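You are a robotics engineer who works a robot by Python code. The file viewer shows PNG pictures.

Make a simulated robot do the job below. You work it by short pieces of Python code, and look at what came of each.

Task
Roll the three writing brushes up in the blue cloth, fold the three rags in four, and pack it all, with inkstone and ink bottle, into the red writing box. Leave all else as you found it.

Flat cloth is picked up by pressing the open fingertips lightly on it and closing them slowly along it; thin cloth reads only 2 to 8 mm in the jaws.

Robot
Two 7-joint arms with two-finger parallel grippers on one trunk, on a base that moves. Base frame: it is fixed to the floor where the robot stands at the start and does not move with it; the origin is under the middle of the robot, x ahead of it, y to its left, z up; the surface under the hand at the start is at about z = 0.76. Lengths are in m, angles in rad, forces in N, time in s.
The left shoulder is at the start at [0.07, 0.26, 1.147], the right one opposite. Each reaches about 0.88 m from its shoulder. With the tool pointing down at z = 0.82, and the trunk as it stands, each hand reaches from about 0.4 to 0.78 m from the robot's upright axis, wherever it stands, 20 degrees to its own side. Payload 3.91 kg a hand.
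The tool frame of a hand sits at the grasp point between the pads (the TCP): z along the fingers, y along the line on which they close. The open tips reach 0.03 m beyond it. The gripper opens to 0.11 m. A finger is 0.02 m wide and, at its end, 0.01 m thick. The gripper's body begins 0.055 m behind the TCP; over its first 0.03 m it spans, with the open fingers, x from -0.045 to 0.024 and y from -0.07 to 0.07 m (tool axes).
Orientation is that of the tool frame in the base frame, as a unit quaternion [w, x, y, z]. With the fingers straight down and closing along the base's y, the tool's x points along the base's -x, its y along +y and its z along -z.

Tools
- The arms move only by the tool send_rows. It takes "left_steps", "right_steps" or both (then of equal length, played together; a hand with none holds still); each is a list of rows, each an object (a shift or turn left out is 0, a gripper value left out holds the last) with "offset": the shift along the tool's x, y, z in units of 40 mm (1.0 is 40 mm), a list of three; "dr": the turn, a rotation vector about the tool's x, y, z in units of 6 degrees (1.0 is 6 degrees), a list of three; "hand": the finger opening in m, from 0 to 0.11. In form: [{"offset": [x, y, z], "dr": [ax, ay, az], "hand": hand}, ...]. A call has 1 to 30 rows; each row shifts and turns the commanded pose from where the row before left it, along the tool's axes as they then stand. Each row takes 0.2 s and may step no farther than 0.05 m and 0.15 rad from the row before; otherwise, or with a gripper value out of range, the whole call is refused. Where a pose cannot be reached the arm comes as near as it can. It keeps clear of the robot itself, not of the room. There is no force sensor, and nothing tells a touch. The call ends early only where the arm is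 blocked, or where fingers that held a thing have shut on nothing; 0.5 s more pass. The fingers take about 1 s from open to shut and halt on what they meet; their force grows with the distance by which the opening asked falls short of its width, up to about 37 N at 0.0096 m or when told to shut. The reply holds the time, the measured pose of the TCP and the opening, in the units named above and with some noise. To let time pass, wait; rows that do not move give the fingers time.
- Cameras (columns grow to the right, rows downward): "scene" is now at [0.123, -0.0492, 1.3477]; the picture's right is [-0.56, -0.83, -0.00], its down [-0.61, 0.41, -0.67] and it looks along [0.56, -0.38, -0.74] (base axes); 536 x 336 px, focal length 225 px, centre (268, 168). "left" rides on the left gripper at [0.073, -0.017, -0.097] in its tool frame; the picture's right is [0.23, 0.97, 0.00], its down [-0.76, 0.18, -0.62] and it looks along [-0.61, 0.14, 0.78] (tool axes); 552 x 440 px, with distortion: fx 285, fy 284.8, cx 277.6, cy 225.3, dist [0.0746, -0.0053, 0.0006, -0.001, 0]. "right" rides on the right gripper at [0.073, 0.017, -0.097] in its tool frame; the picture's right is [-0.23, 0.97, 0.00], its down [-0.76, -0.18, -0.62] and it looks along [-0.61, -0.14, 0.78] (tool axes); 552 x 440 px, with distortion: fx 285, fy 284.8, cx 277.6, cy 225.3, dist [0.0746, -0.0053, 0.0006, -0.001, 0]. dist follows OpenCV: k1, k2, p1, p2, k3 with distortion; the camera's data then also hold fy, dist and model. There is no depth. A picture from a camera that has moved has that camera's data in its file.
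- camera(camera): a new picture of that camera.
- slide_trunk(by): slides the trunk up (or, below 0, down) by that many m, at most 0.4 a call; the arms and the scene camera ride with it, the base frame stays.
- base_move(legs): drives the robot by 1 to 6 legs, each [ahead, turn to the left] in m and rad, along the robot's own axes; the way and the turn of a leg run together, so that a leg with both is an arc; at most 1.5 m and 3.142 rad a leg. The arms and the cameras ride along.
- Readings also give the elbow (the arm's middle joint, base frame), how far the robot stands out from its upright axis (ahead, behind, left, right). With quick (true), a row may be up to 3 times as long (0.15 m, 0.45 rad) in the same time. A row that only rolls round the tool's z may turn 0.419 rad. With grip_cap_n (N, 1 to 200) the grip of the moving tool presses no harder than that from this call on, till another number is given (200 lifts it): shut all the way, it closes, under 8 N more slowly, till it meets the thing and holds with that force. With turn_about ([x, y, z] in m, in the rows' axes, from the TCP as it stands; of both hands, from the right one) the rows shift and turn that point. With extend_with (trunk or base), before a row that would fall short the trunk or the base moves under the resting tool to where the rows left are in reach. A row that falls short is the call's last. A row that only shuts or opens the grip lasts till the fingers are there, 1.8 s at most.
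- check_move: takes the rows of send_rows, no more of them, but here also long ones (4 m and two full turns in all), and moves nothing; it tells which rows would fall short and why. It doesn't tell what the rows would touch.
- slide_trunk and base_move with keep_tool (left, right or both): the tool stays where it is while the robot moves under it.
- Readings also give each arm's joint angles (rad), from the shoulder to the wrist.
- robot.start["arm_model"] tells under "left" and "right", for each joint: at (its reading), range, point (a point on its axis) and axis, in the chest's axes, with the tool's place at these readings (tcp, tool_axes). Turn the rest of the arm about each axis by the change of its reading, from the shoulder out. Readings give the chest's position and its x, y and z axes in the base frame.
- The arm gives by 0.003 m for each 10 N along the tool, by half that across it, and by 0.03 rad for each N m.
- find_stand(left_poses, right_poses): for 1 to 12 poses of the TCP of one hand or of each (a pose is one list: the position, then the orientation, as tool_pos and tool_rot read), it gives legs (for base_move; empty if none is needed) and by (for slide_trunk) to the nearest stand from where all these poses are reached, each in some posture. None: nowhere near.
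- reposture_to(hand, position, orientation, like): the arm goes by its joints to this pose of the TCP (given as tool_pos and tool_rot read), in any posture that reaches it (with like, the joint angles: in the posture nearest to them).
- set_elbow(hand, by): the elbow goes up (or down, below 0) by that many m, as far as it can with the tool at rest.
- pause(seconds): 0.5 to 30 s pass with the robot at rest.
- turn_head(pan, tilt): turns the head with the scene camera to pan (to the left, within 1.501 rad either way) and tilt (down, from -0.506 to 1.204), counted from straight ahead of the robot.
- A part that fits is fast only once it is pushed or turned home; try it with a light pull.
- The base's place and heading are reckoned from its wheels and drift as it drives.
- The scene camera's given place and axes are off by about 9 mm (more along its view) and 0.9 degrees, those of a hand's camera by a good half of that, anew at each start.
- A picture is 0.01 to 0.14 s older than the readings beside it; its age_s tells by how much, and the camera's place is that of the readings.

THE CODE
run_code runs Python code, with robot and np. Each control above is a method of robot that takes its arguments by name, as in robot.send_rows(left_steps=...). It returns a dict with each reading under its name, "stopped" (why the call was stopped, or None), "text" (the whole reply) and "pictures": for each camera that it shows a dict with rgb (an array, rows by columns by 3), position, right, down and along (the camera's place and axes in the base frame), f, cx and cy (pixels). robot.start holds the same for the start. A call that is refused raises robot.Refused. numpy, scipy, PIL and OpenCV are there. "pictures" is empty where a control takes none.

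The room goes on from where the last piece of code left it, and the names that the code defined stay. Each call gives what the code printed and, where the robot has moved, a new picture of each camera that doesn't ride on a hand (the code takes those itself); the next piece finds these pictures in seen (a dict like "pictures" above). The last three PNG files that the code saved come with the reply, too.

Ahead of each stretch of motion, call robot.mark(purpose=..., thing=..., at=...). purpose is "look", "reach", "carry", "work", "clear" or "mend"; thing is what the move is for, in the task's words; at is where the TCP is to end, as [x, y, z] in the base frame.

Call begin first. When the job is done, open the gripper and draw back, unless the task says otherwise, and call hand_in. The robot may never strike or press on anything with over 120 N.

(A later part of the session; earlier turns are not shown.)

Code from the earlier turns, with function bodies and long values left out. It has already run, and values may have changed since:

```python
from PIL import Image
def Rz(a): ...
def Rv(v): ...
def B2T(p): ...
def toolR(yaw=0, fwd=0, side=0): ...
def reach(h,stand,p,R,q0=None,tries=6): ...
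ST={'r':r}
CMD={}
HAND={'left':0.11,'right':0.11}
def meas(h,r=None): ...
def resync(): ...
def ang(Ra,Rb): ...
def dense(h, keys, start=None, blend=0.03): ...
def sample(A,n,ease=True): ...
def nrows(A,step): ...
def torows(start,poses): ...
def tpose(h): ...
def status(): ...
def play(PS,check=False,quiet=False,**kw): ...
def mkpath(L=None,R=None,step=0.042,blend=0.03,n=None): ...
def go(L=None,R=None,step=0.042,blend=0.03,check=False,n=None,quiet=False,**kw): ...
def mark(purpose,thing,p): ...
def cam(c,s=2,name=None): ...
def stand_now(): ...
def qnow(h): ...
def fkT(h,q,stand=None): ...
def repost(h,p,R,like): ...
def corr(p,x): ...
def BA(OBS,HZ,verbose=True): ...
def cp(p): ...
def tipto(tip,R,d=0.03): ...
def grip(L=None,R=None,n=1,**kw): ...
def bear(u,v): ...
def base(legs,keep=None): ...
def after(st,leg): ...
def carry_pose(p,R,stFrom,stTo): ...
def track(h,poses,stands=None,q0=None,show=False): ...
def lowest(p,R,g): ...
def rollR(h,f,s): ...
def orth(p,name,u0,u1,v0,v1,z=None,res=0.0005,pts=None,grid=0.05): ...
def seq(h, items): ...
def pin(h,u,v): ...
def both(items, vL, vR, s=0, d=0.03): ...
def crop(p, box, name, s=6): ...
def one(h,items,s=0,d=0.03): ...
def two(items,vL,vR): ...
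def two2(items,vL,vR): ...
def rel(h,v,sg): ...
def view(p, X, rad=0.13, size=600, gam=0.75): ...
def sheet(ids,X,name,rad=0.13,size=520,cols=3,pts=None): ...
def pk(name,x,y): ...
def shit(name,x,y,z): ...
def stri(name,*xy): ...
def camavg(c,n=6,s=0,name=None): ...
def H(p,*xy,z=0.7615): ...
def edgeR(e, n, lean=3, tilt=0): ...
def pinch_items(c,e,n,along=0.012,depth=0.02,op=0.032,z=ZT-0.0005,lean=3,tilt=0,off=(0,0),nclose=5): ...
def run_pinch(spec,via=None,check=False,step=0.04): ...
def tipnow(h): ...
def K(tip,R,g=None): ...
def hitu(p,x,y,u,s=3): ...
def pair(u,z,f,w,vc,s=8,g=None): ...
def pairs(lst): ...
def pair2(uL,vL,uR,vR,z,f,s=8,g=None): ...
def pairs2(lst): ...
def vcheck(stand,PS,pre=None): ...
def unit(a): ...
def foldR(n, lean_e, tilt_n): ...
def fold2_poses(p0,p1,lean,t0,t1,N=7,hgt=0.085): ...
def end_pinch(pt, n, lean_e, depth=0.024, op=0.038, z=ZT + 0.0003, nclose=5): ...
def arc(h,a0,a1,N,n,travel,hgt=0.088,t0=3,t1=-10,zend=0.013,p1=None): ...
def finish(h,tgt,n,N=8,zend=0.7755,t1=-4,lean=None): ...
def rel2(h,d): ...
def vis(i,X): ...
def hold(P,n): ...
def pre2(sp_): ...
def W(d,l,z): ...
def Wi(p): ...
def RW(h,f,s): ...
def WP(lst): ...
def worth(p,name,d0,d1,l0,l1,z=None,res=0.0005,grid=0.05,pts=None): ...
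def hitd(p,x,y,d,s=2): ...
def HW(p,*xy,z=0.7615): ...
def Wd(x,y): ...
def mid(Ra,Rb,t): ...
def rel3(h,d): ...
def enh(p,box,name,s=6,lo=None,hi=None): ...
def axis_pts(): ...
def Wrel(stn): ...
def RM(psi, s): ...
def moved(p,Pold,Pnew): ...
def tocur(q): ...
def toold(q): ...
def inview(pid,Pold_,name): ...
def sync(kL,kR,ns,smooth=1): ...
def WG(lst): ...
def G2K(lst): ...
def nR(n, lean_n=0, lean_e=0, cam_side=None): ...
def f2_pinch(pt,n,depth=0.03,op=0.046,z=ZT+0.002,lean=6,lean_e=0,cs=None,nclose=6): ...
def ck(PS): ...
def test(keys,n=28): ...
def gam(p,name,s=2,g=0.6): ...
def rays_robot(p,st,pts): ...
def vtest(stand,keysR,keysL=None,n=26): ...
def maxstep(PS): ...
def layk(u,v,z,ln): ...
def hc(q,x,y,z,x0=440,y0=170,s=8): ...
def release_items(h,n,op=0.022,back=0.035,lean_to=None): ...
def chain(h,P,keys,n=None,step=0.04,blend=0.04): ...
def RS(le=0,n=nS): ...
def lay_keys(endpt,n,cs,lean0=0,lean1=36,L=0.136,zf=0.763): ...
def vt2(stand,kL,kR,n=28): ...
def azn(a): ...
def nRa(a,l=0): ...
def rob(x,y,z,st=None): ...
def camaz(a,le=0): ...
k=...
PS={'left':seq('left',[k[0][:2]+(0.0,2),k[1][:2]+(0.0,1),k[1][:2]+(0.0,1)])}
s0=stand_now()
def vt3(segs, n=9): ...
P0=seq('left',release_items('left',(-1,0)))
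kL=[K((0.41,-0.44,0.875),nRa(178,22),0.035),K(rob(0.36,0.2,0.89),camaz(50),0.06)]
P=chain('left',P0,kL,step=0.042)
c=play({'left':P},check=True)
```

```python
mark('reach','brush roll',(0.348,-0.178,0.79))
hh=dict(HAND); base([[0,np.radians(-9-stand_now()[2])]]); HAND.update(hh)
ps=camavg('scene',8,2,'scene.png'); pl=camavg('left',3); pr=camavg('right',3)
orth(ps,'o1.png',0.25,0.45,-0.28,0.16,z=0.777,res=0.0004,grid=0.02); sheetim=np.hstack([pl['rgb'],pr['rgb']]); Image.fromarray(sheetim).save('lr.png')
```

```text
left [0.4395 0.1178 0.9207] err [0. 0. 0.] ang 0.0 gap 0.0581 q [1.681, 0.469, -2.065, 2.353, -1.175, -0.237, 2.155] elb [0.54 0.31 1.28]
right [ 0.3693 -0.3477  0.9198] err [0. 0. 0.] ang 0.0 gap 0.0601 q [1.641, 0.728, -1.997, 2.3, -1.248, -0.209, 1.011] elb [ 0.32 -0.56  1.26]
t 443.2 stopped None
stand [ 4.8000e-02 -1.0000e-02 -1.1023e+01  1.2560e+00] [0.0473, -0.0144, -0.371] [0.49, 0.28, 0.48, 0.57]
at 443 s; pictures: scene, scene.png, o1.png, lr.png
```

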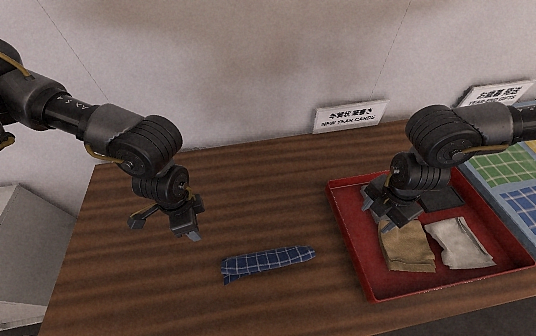

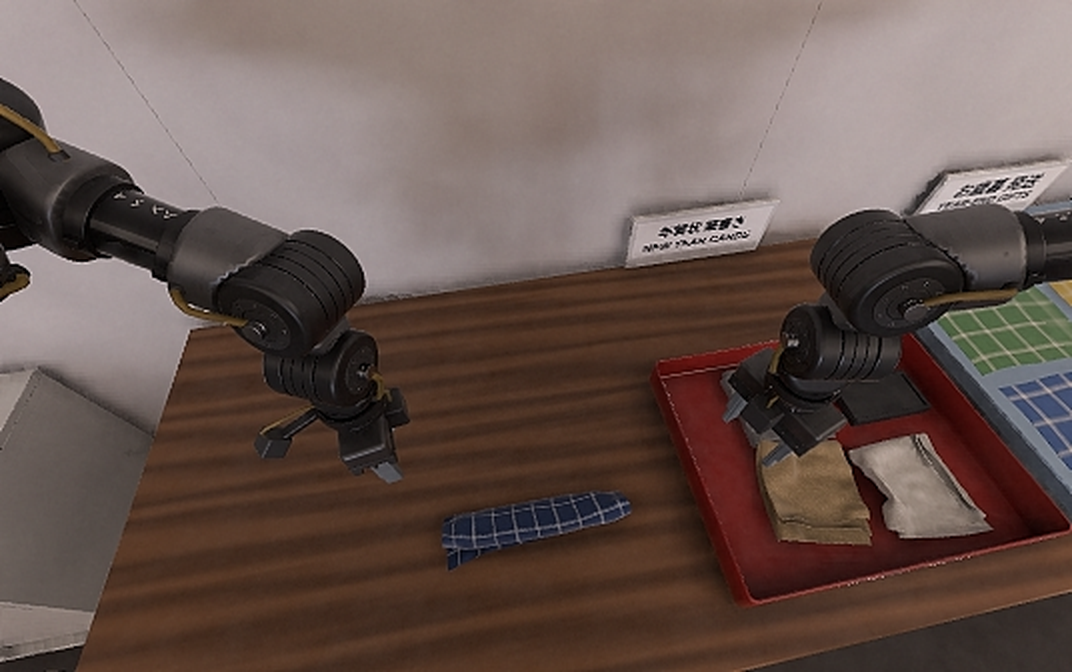

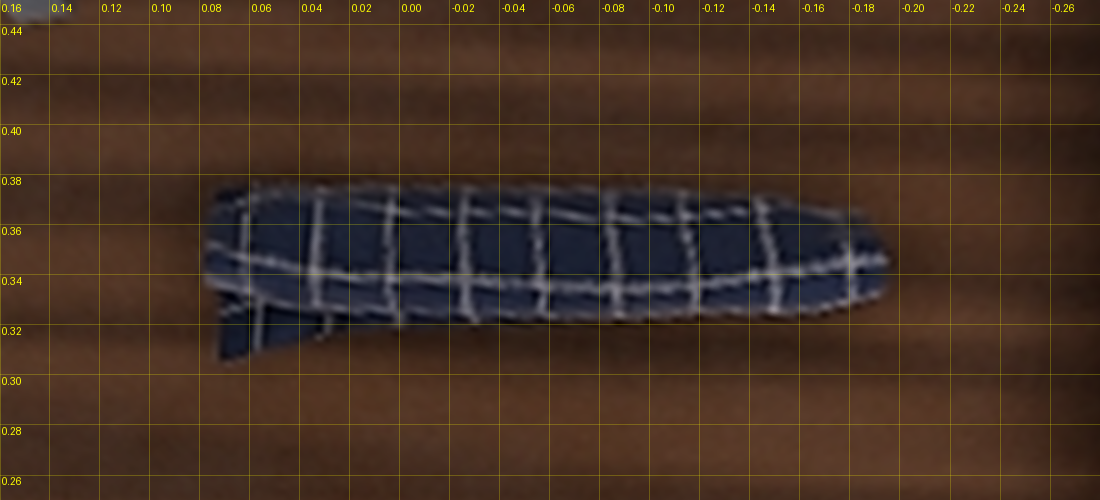

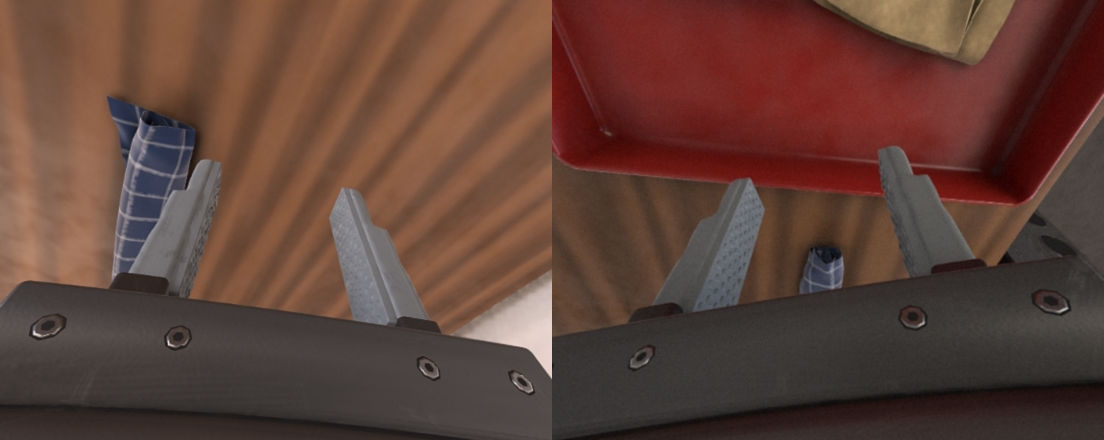

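```python
PS=mkpath(L=[K((0.346,0.064,0.815),camaz(90),0.08)],R=[K((0.352,-0.25,0.865),camaz(-80),0.068),K((0.347,-0.18,0.815),camaz(-90),0.072)],step=0.036)
c=play(PS,check=True); maxstep(PS)
if 'every row' in c['text']:
    play(PS); pl=camavg('left',6); pr=camavg('right',6)
    gam(pl,'left.png',2,0.75); gam(pr,'right.png',2,0.75)
    a=orth(pl,None,0.29,0.41,-0.02,0.11,z=0.772,res=0.00025); 
    orth(pl,'oa.png',0.29,0.41,-0.02,0.11,z=0.772,res=0.00025,grid=0.01); orth(pr,'ob.png',0.29,0.41,-0.23,-0.10,z=0.772,res=0.00025,grid=0.01)
    Image.fromarray(np.hstack([np.array(Image.open('oa.png')),np.array(Image.open('ob.png'))])).save('o1.png')
    gam(pl,'left.png',2,0.75); gam(pr,'right.png',2,0.75)
```

```text
7 rows: every row is in reach
left 0.0216 0.025
right 0.031 0.062
left [0.3457 0.0642 0.8452] err [-0.3  0.2  0.2] ang 0.003 gap 0.0782 q [1.429, 0.122, -2.14, 2.353, -1.232, -0.508, 2.374] elb [0.54 0.18 1.19]
right [ 0.3466 -0.1798  0.8448] err [-0.4  0.2 -0.2] ang 0.003 gap 0.0733 q [1.442, 0.171, -2.058, 2.19, -1.216, -0.391, 1.789] elb [ 0.43 -0.39  1.19]
t 445.4 stopped None
at 445 s; pictures: scene, o1.png, left.png, right.png
```

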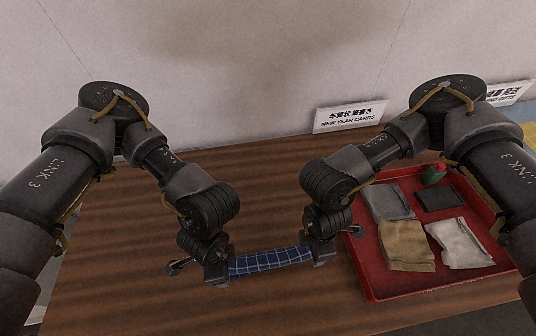

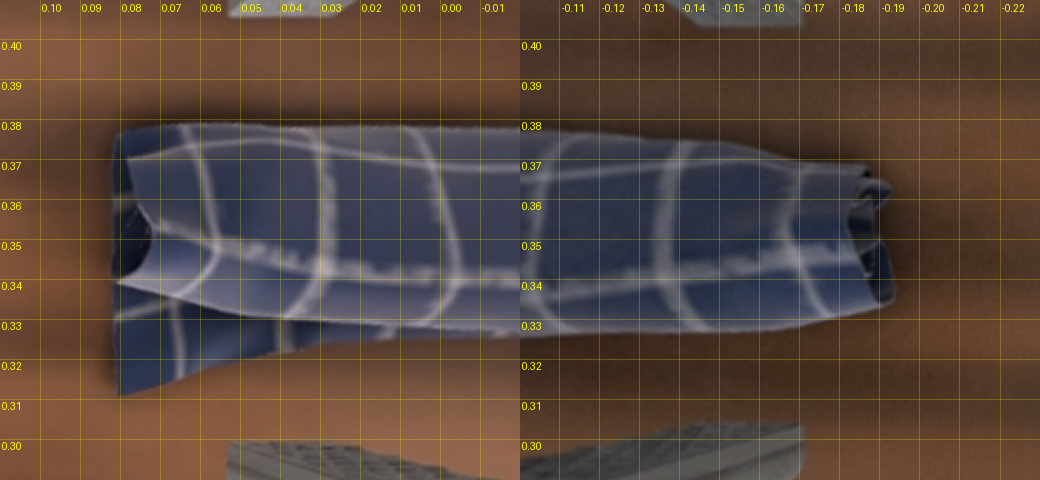

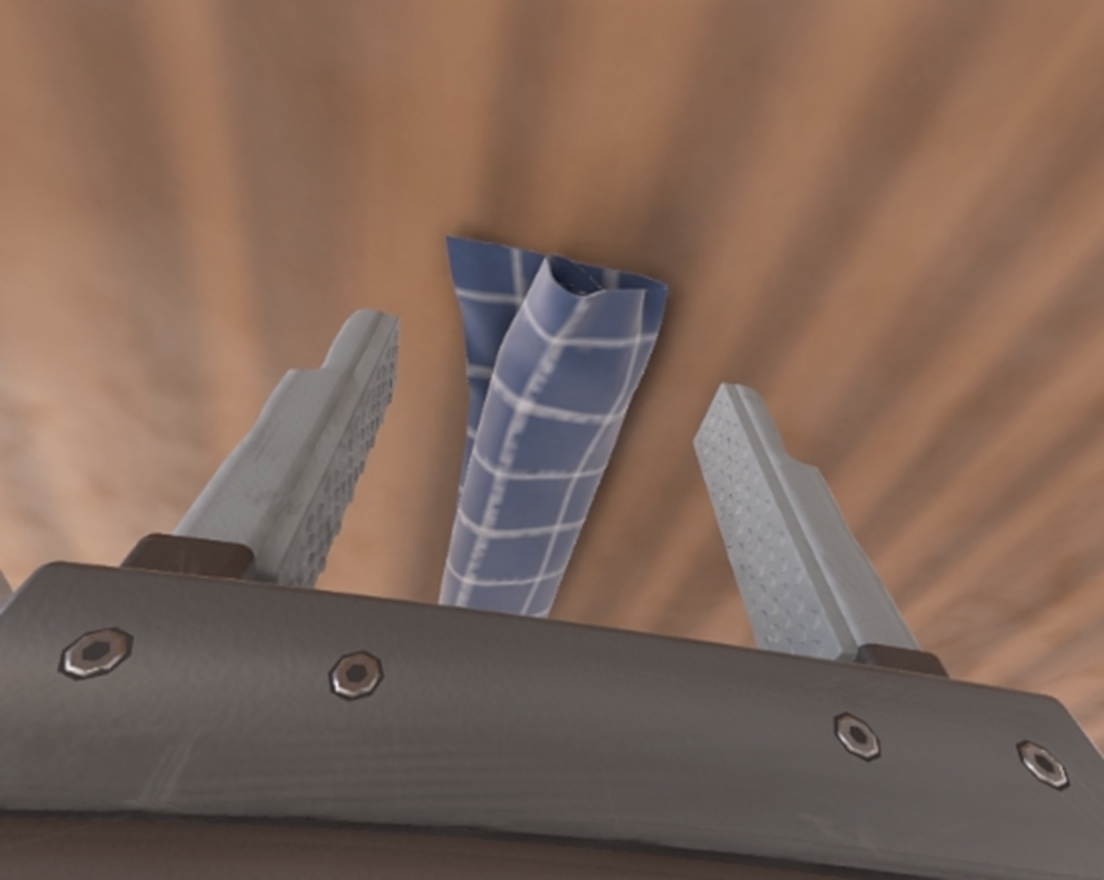

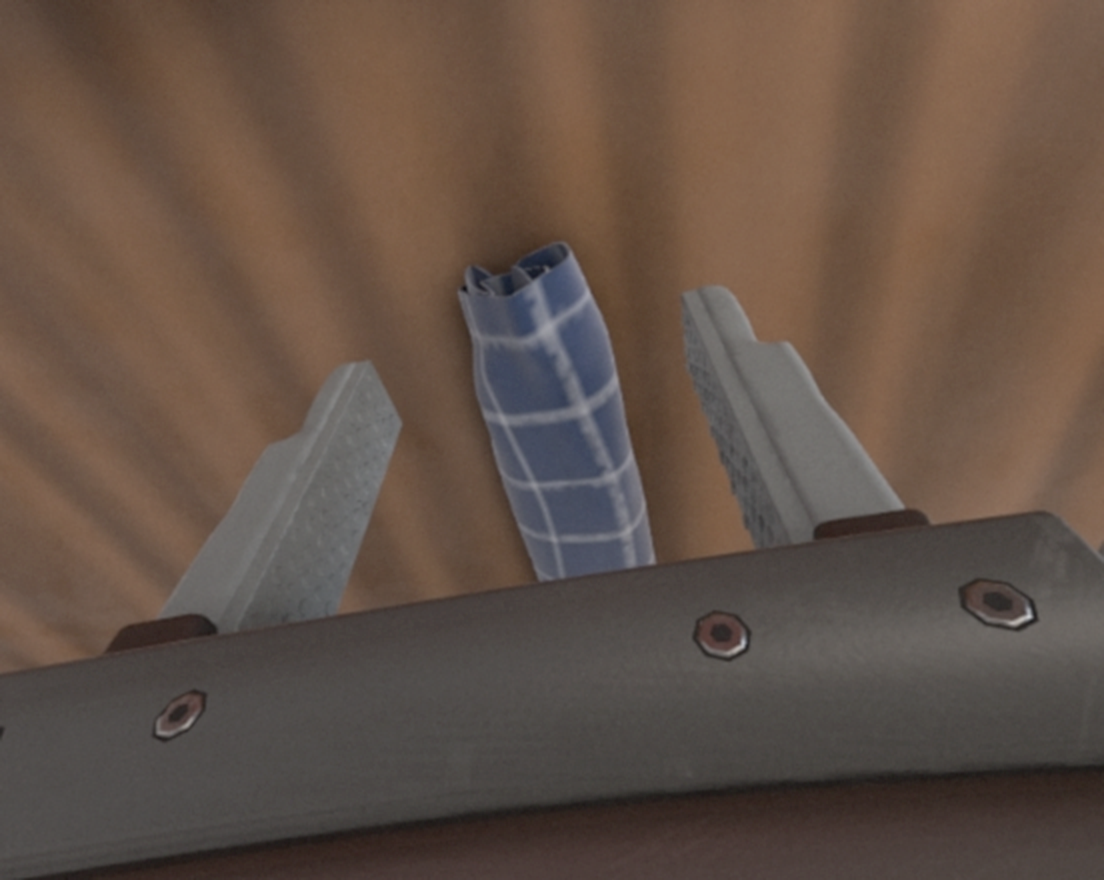

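```python
def rollpinch(h,u0,u1,v,op,a):
    R=camaz(a); return seq(h,[K((u0,v,0.785),R,op)+(1,),K((u0,v,0.766),R,op)+(1,),K((u0,v,0.7603),R,op)+(1,),K((u1,v,0.7603),R,0.03)+(4,),K((u1,v,0.7603),R,0.005)+(3,),(None,None,0.0,2)])
PS={'left':rollpinch('left',0.345,0.354,0.067,0.086,90),'right':rollpinch('right',0.351,0.351,-0.179,0.066,-90)}
c=play(PS,check=True); maxstep(PS)
if 'every row' in c['text']:
    mark('reach','brush roll',PS['right'][-1][0]); play(PS)
    pl=camavg('left',4); pr=camavg('right',4); gam(pl,'left.png',2,0.75); gam(pr,'right.png',2,0.75); ps=camavg('scene',6); crop(ps,(190,220,350,310),'c.png',6)
```

```text
12 rows: every row is in reach
left 0.0302 0.0
right 0.0303 0.0
left [0.3541 0.0674 0.7901] err [ 0.1  0.4 -0.2] ang 0.006 gap 0.005 q [1.307, 0.183, -2.183, 2.18, -1.152, -0.579, 2.143] elb [0.53 0.21 1.14]
right [ 0.351  -0.1778  0.7903] err [ 0.   1.2 -0. ] ang 0.007 gap 0.0043 q [1.33, 0.169, -2.114, 2.032, -1.138, -0.459, 1.632] elb [ 0.42 -0.38  1.15]
t 449.4 stopped None
at 450 s; pictures: scene, left.png, right.png, c.png
```

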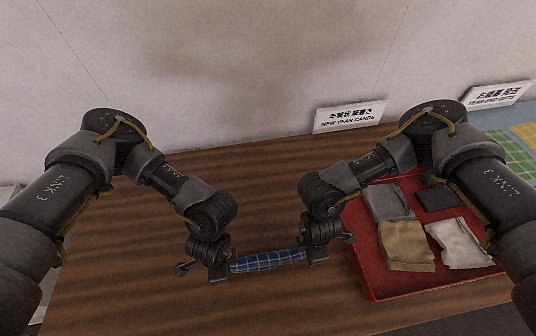

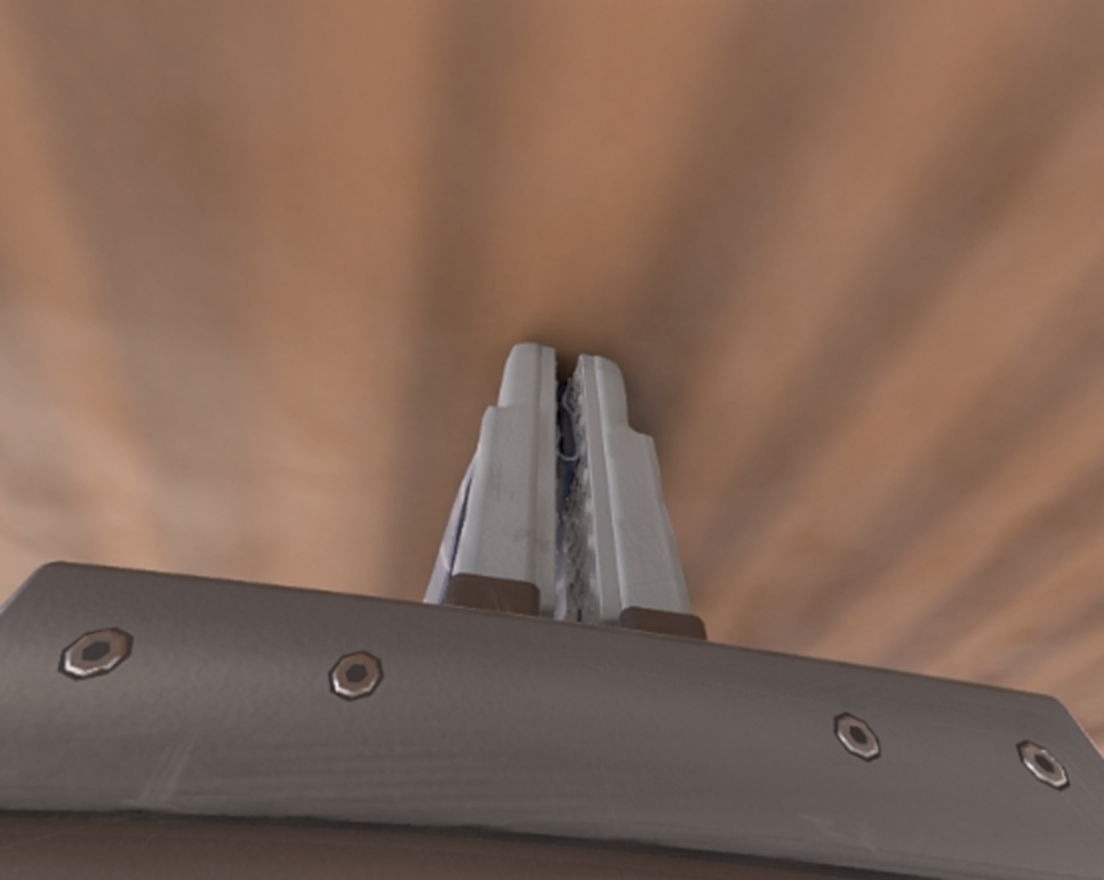

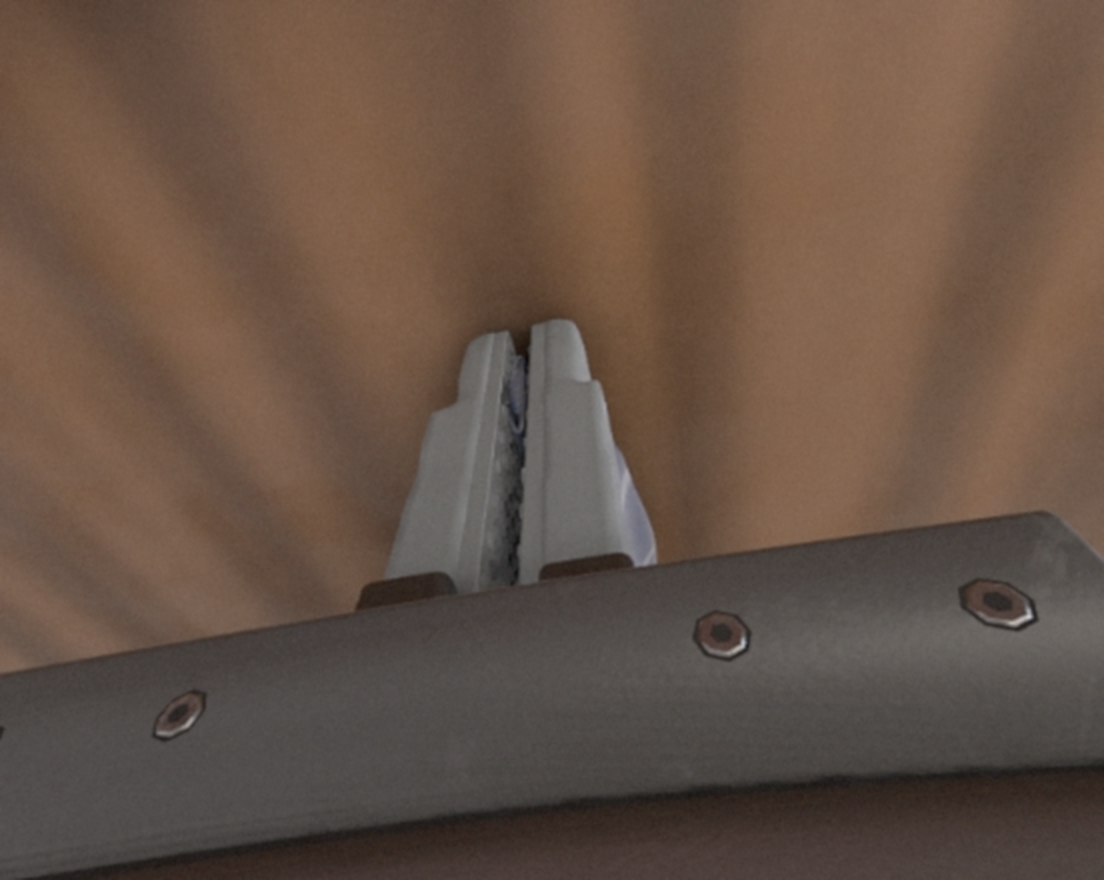

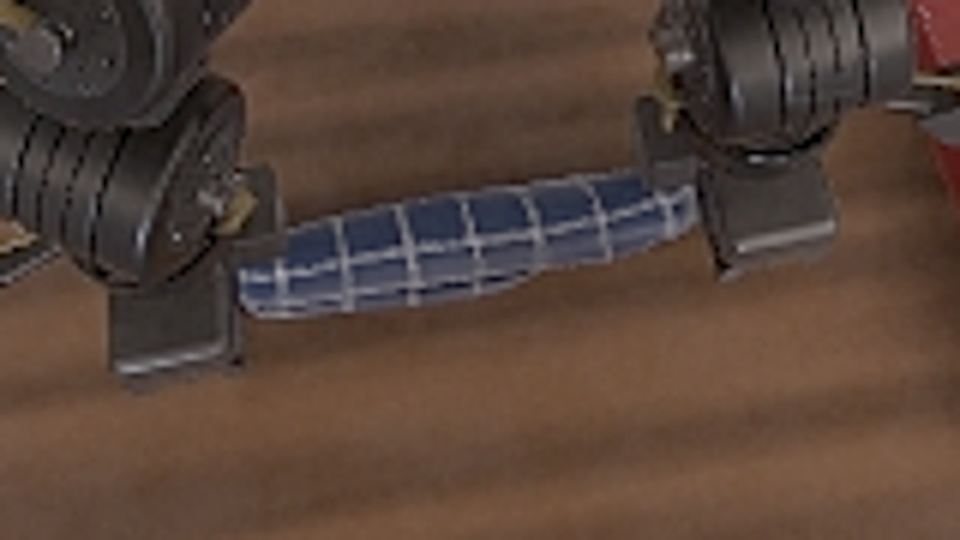

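```python
def pair_state():
    a,b=tipnow('left'),tipnow('right'); d=a-b; return (a+b)/2,np.degrees(np.arctan2(d[1],d[0]))
def pair_path(keys,ns,smooth=1):
    c0,p0_=pair_state(); S=[np.r_[c0,p0_]]
    for k,n in zip(keys,ns):
        a=S[-1]; S+=[a+(np.array(k,float)-a)*(i+1)/n for i in range(n)]
    for _ in range(smooth): S=[S[0]]+[0.25*S[i-1]+0.5*S[i]+0.25*S[i+1] for i in range(1,len(S)-1)]+[S[-1]]
    return {h:[(s[:3]+Rz(np.radians(s[3]-p0_))@(CMD[h][0]-c0),Rz(np.radians(s[3]-p0_))@CMD[h][1],HAND[h]) for s in S[1:]] for h in('left','right')}
c0,ps0_=pair_state(); print(c0,ps0_)
mark('carry','brush roll',(0.254,-0.345,0.795))
play(pair_path([(c0[0],c0[1],0.768,ps0_),(c0[0]+0.003,c0[1],0.795,ps0_)],[1,2],0))
ps=camavg('scene',6); crop(ps,(190,210,350,310),'c.png',6)
if min(ST['r']['left_finger_gap'],ST['r']['right_finger_gap'])>0.003:
    PS=pair_path([(0.44,-0.055,0.86,68),(0.447,-0.055,0.866,66)],[6,1]); c=play(PS,check=True); maxstep(PS)
    if 'every row' in c['text']: play(PS)
    ps=camavg('scene',6); crop(ps,(170,150,370,300),'c2.png',5); pl=camavg('left',3); pr=camavg('right',3); Image.fromarray(np.hstack([pl['rgb'],pr['rgb']])).save('lr.png')
```

```text
[ 0.3525 -0.056   0.7603] 89.30130561701652
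left [0.3574 0.0674 0.8249] err [ 0.4  0.4 -0.1] ang 0.005 gap 0.005 q [1.388, 0.175, -2.15, 2.272, -1.199, -0.522, 2.243] elb [0.53 0.2  1.17]
right [ 0.3535 -0.1783  0.8254] err [-0.5  0.7  0.4] ang 0.007 gap 0.0043 q [1.403, 0.171, -2.075, 2.115, -1.189, -0.407, 1.714] elb [ 0.42 -0.39  1.18]
t 451.0 stopped None
7 rows: every row is in reach
left 0.0243 0.062
right 0.013 0.062
left [0.4974 0.0575 0.8962] err [0.3 0.1 0.2] ang 0.006 gap 0.005 q [1.623, 0.351, -2.03, 2.023, -1.147, -0.141, 1.419] elb [0.54 0.26 1.26]
right [ 0.3972 -0.1667  0.896 ] err [ 0.2  0.7 -0. ] ang 0.006 gap 0.0043 q [1.564, 0.166, -1.953, 2.112, -1.241, -0.195, 2.128] elb [ 0.43 -0.38  1.24]
t 453.1 stopped None
at 453 s; pictures: scene, c.png, c2.png, lr.png
```

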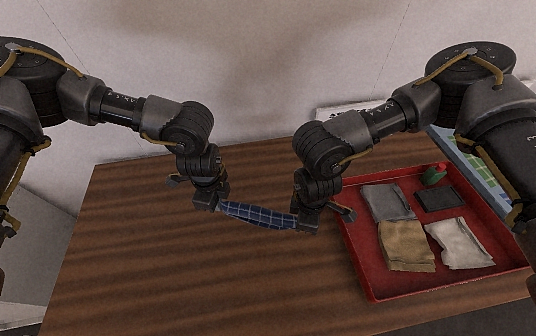

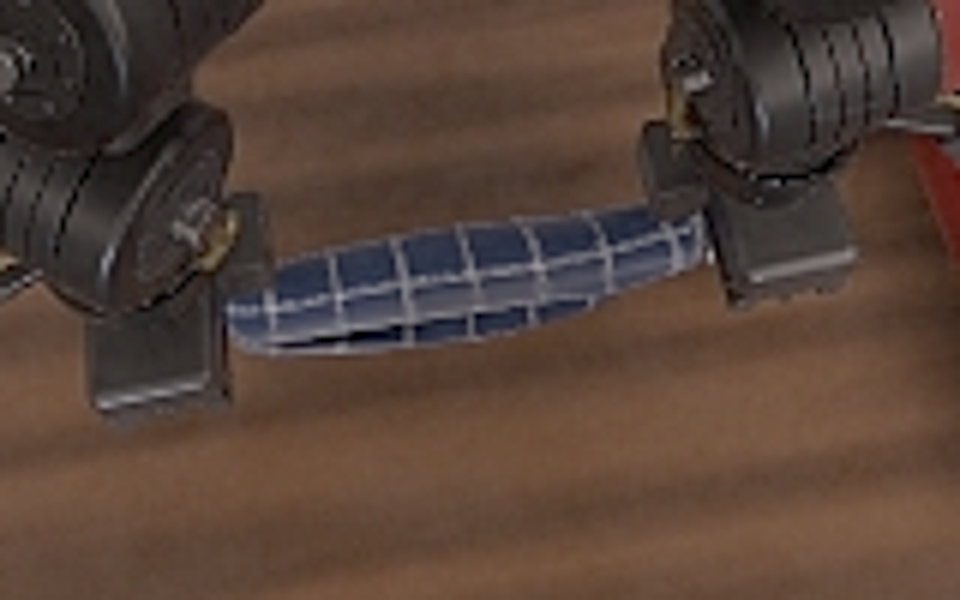

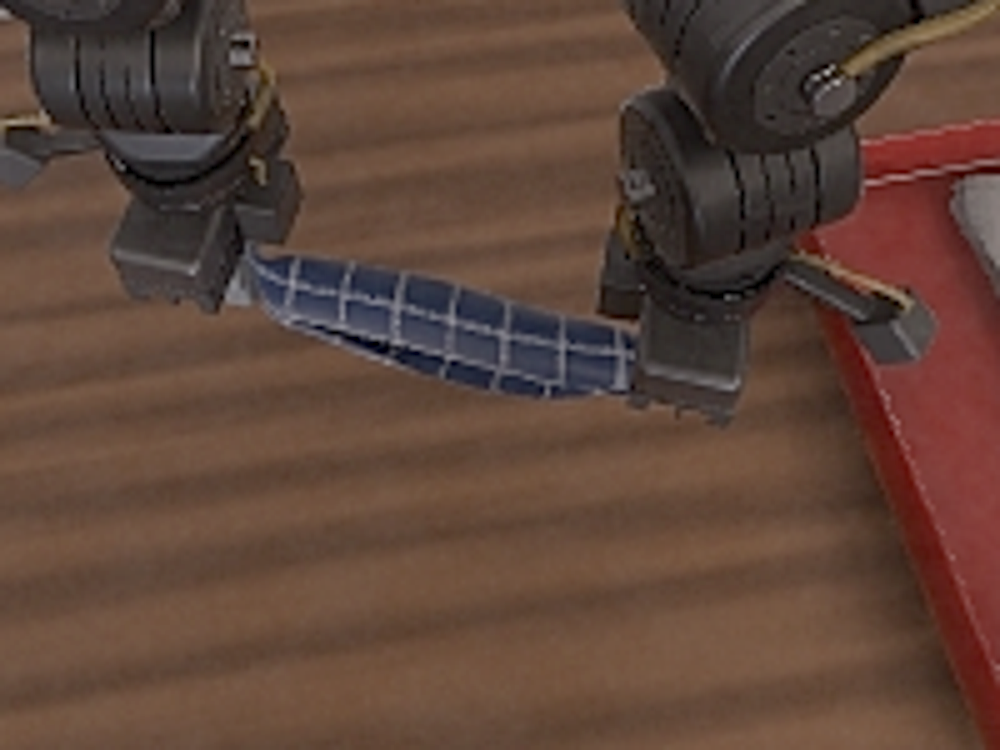

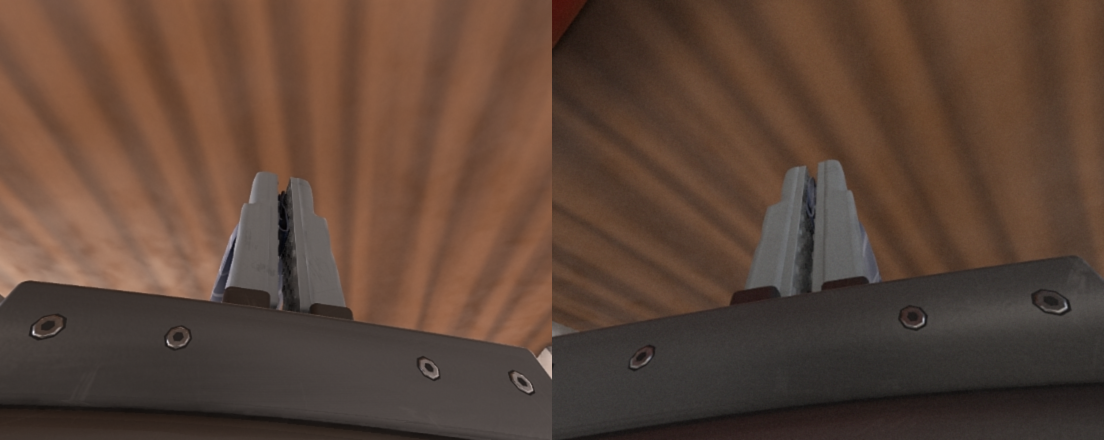

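```python
cm={h:CMD[h] for h in CMD}; st0=stand_now()
hh=dict(HAND); base([[0,np.radians(-39)]]); HAND.update(hh)
print(pair_state(),np.linalg.norm(tipnow('left')-tipnow('right')))
ps=camavg('scene',8,2,'scene.png'); pl=camavg('left',3,2,'left.png'); pr=camavg('right',3,2,'right.png')
```

```text
left [ 0.4411 -0.2371  0.8959] err [0. 0. 0.] ang 0.0 gap 0.0046 q [1.623, 0.351, -2.03, 2.021, -1.147, -0.141, 1.419] elb [ 0.61 -0.1   1.26]
right [ 0.2222 -0.3503  0.8957] err [0. 0. 0.] ang 0.0 gap 0.0043 q [1.562, 0.166, -1.953, 2.112, -1.241, -0.195, 2.126] elb [ 0.11 -0.54  1.24]
t 469.4 stopped None
stand [ 4.7000e-02 -1.0000e-02 -4.9581e+01  1.2560e+00] [0.0449, -0.0224, -1.041] [0.52, 0.28, 0.43, 0.37]
(array([ 0.33156704, -0.29364602,  0.86580021]), np.float64(27.326538308413067)) 0.24633257020585678
at 469 s; pictures: scene, scene.png, left.png, right.png
```

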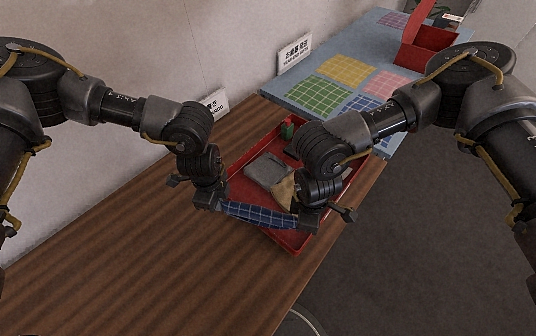

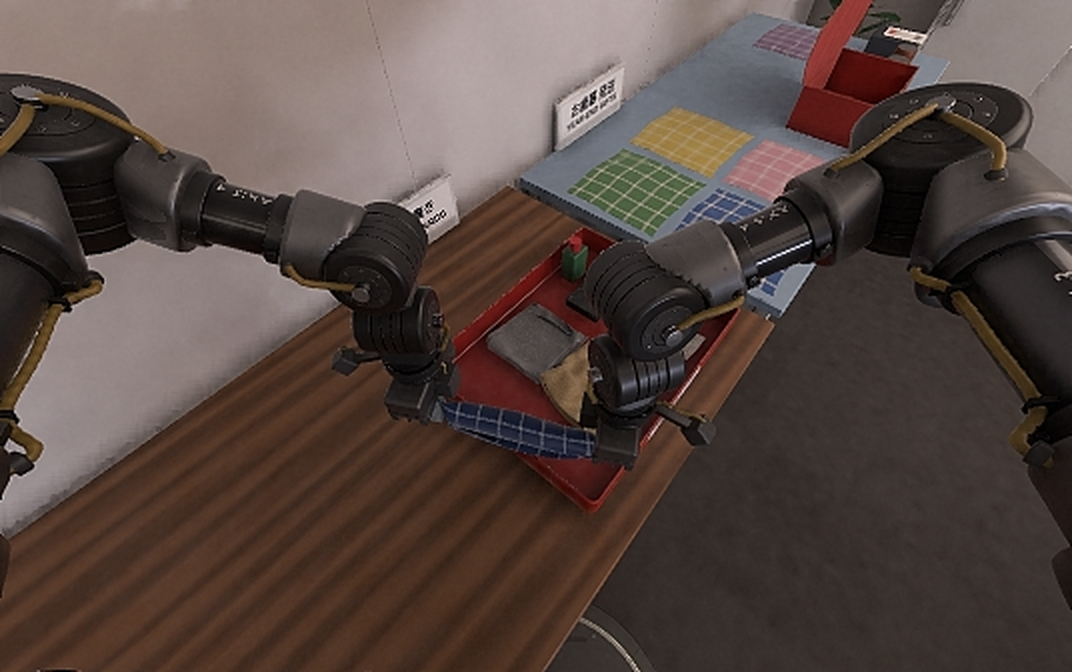

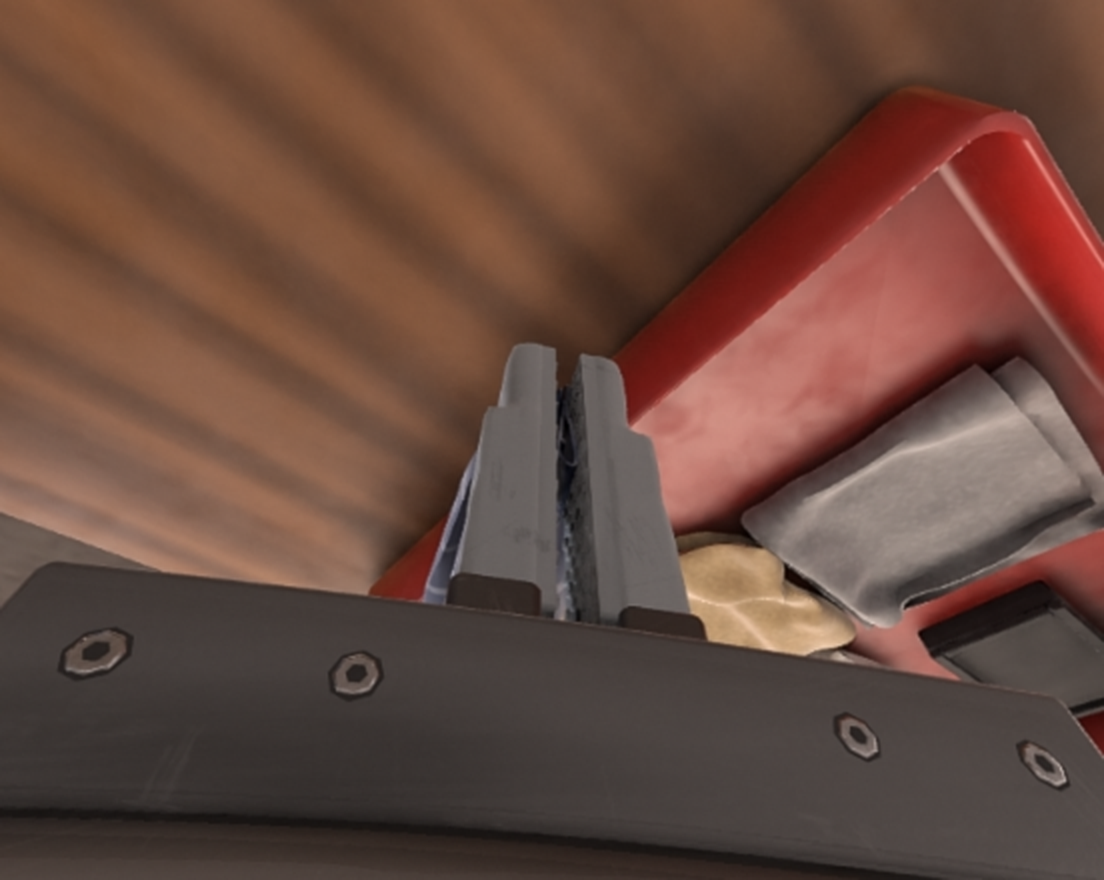

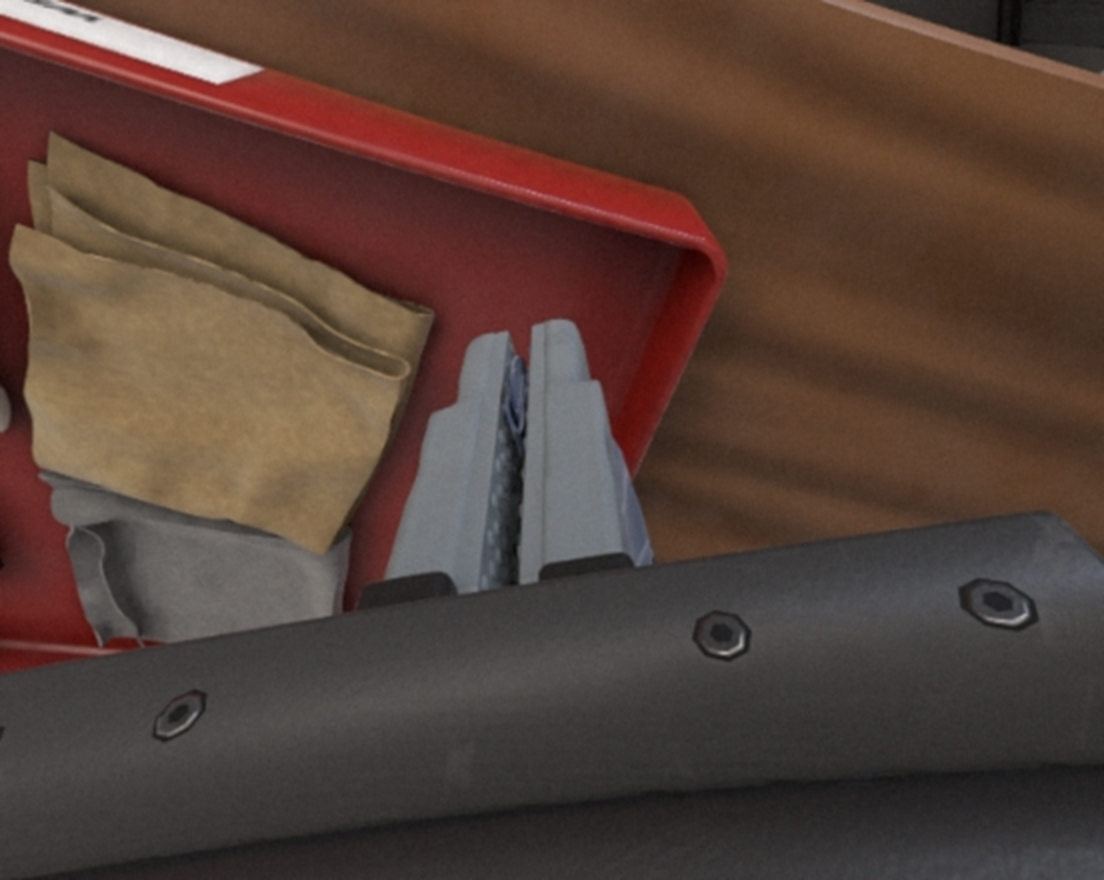

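```python
print('L rim',H(pl,(640,420),(950,158),(1000,128),(1100,265),z=0.814),'grey',H(pl,(742,517),(978,365),(1018,357),z=0.767))
print('R rim',H(pr,(2,42),(690,245),(716,270),(632,470),z=0.814),'tan',H(pr,(433,312),(405,410),z=0.765))
```

```text
L rim [[0.4276, -0.2911], [0.5404, -0.2896], [0.5513, -0.2922], [0.5542, -0.3505]] grey [[0.3996, -0.4084], [0.5222, -0.4062], [0.5342, -0.4143]]
R rim [[0.2021, -0.4819], [0.2, -0.3085], [0.205, -0.2977], [0.2876, -0.2944]] tan [[0.266, -0.3837], [0.3182, -0.3896]]
at 469 s; pictures: none, as the robot has not moved
```

```python
PS=pair_path([(0.372,-0.331,0.858,3),(0.378,-0.334,0.825,0),(0.378,-0.333,0.79,0),(0.378,-0.335,0.774,0),(0.378,-0.346,0.7645,0)],[6,2,2,2,3]); c=play(PS,check=True); maxstep(PS)
if 'every row' in c['text']:
    play(PS)
    ps=camavg('scene',8); crop(ps,(200,110,380,280),'c.png',6); pl=camavg('left',3); pr=camavg('right',3); Image.fromarray(np.hstack([pl['rgb'],pr['rgb']])).save('lr.png')
```

```text
15 rows: every row is in reach
left 0.0176 0.071
right 0.0173 0.071
left [ 0.5019 -0.3455  0.7953] err [0.7 0.6 0.7] ang 0.005 gap 0.0043 q [1.457, 0.143, -2.166, 1.29, -0.949, 0.056, 0.51] elb [ 0.56 -0.16  1.2 ]
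right [ 0.2551 -0.3451  0.7953] err [0.3 1.1 0.9] ang 0.003 gap 0.0043 q [1.365, 0.087, -2.051, 1.791, -1.124, -0.3, 2.372] elb [ 0.13 -0.52  1.16]
t 472.7 stopped None
at 473 s; pictures: scene, c.png, lr.png
```

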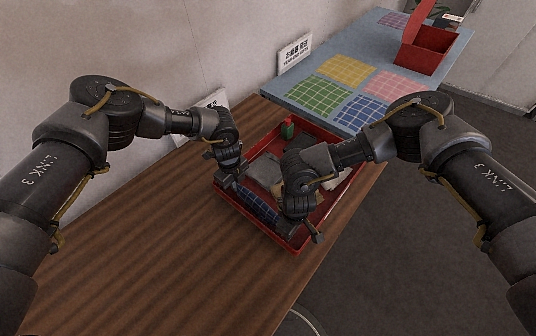

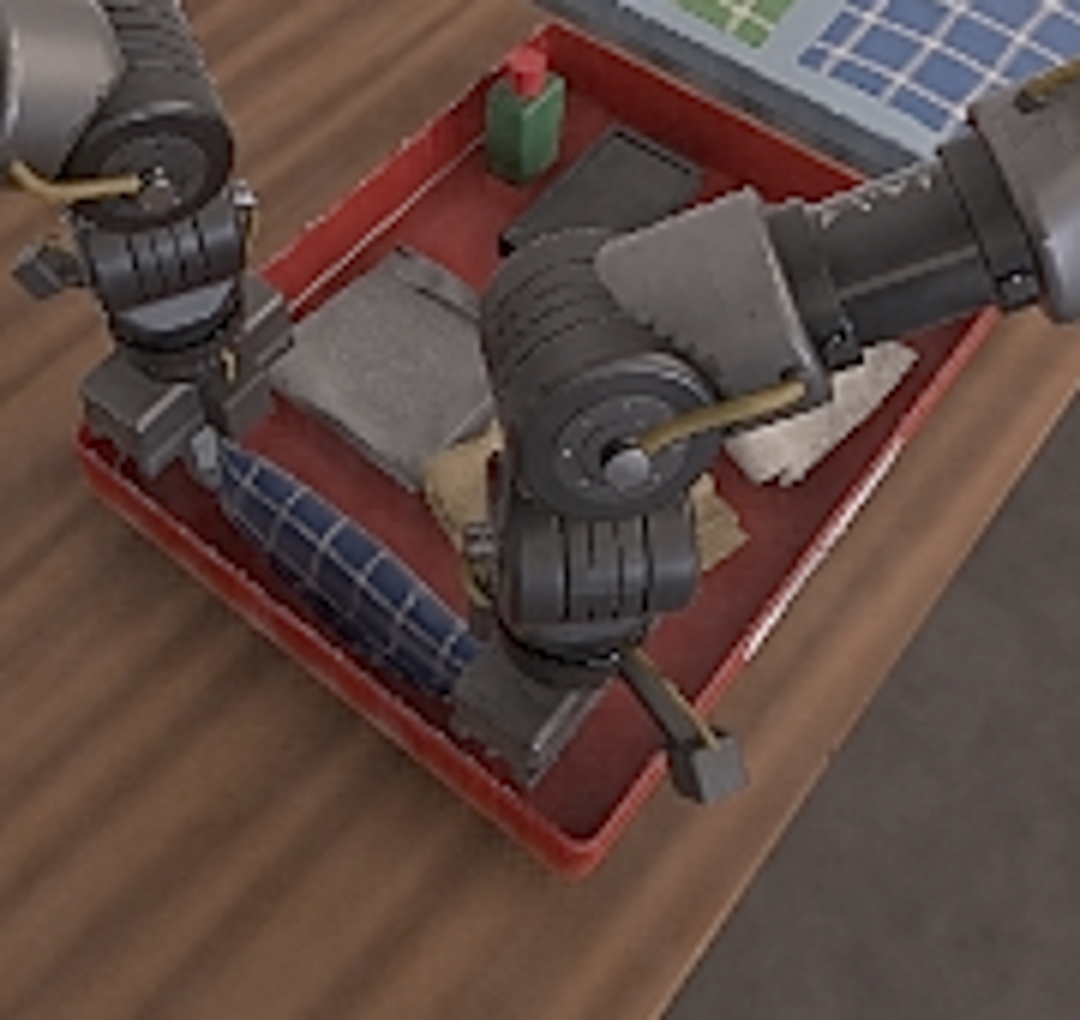

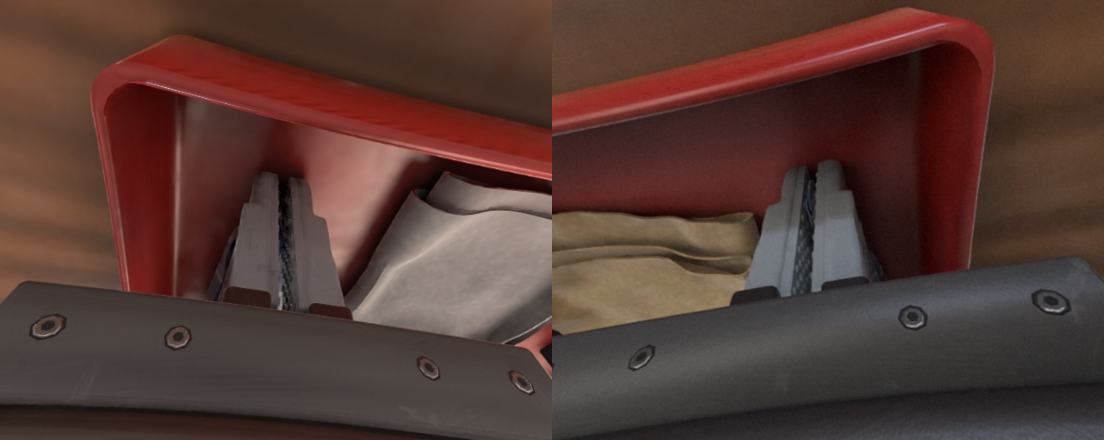

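```python
PS={}
for h in('left','right'):
    p,R=CMD[h]; PS[h]=seq(h,[(p,R,0.044,5),(None,None,None,1),(p+[0,0,0.012],R,0.046,1),(p+[0,0,0.04],R,0.048,1),(p+[0,0,0.10],R,0.05,2)])
c=play(PS,check=True); maxstep(PS)
if 'every row' in c['text']:
    mark('clear','brush roll',PS['right'][-1][0]); play(PS)
    ps=camavg('scene',8); crop(ps,(200,110,380,280),'c.png',6); pl=camavg('left',5); pr=camavg('right',5); gam(pl,'left.png',2,0.75); gam(pr,'right.png',2,0.75)
```

```text
10 rows: every row is in reach
left 0.03 0.0
right 0.03 0.0
left [ 0.5016 -0.3461  0.8943] err [ 0.4 -0.1 -0.3] ang 0.003 gap 0.0488 q [1.644, 0.199, -2.093, 1.489, -1.07, 0.115, 0.613] elb [ 0.57 -0.15  1.27]
right [ 0.2559 -0.3459  0.8939] err [ 1.   0.3 -0.5] ang 0.002 gap 0.0492 q [1.559, 0.112, -1.939, 1.997, -1.232, -0.157, 2.55] elb [ 0.13 -0.53  1.24]
t 484.4 stopped None
at 484 s; pictures: scene, c.png, left.png, right.png
```

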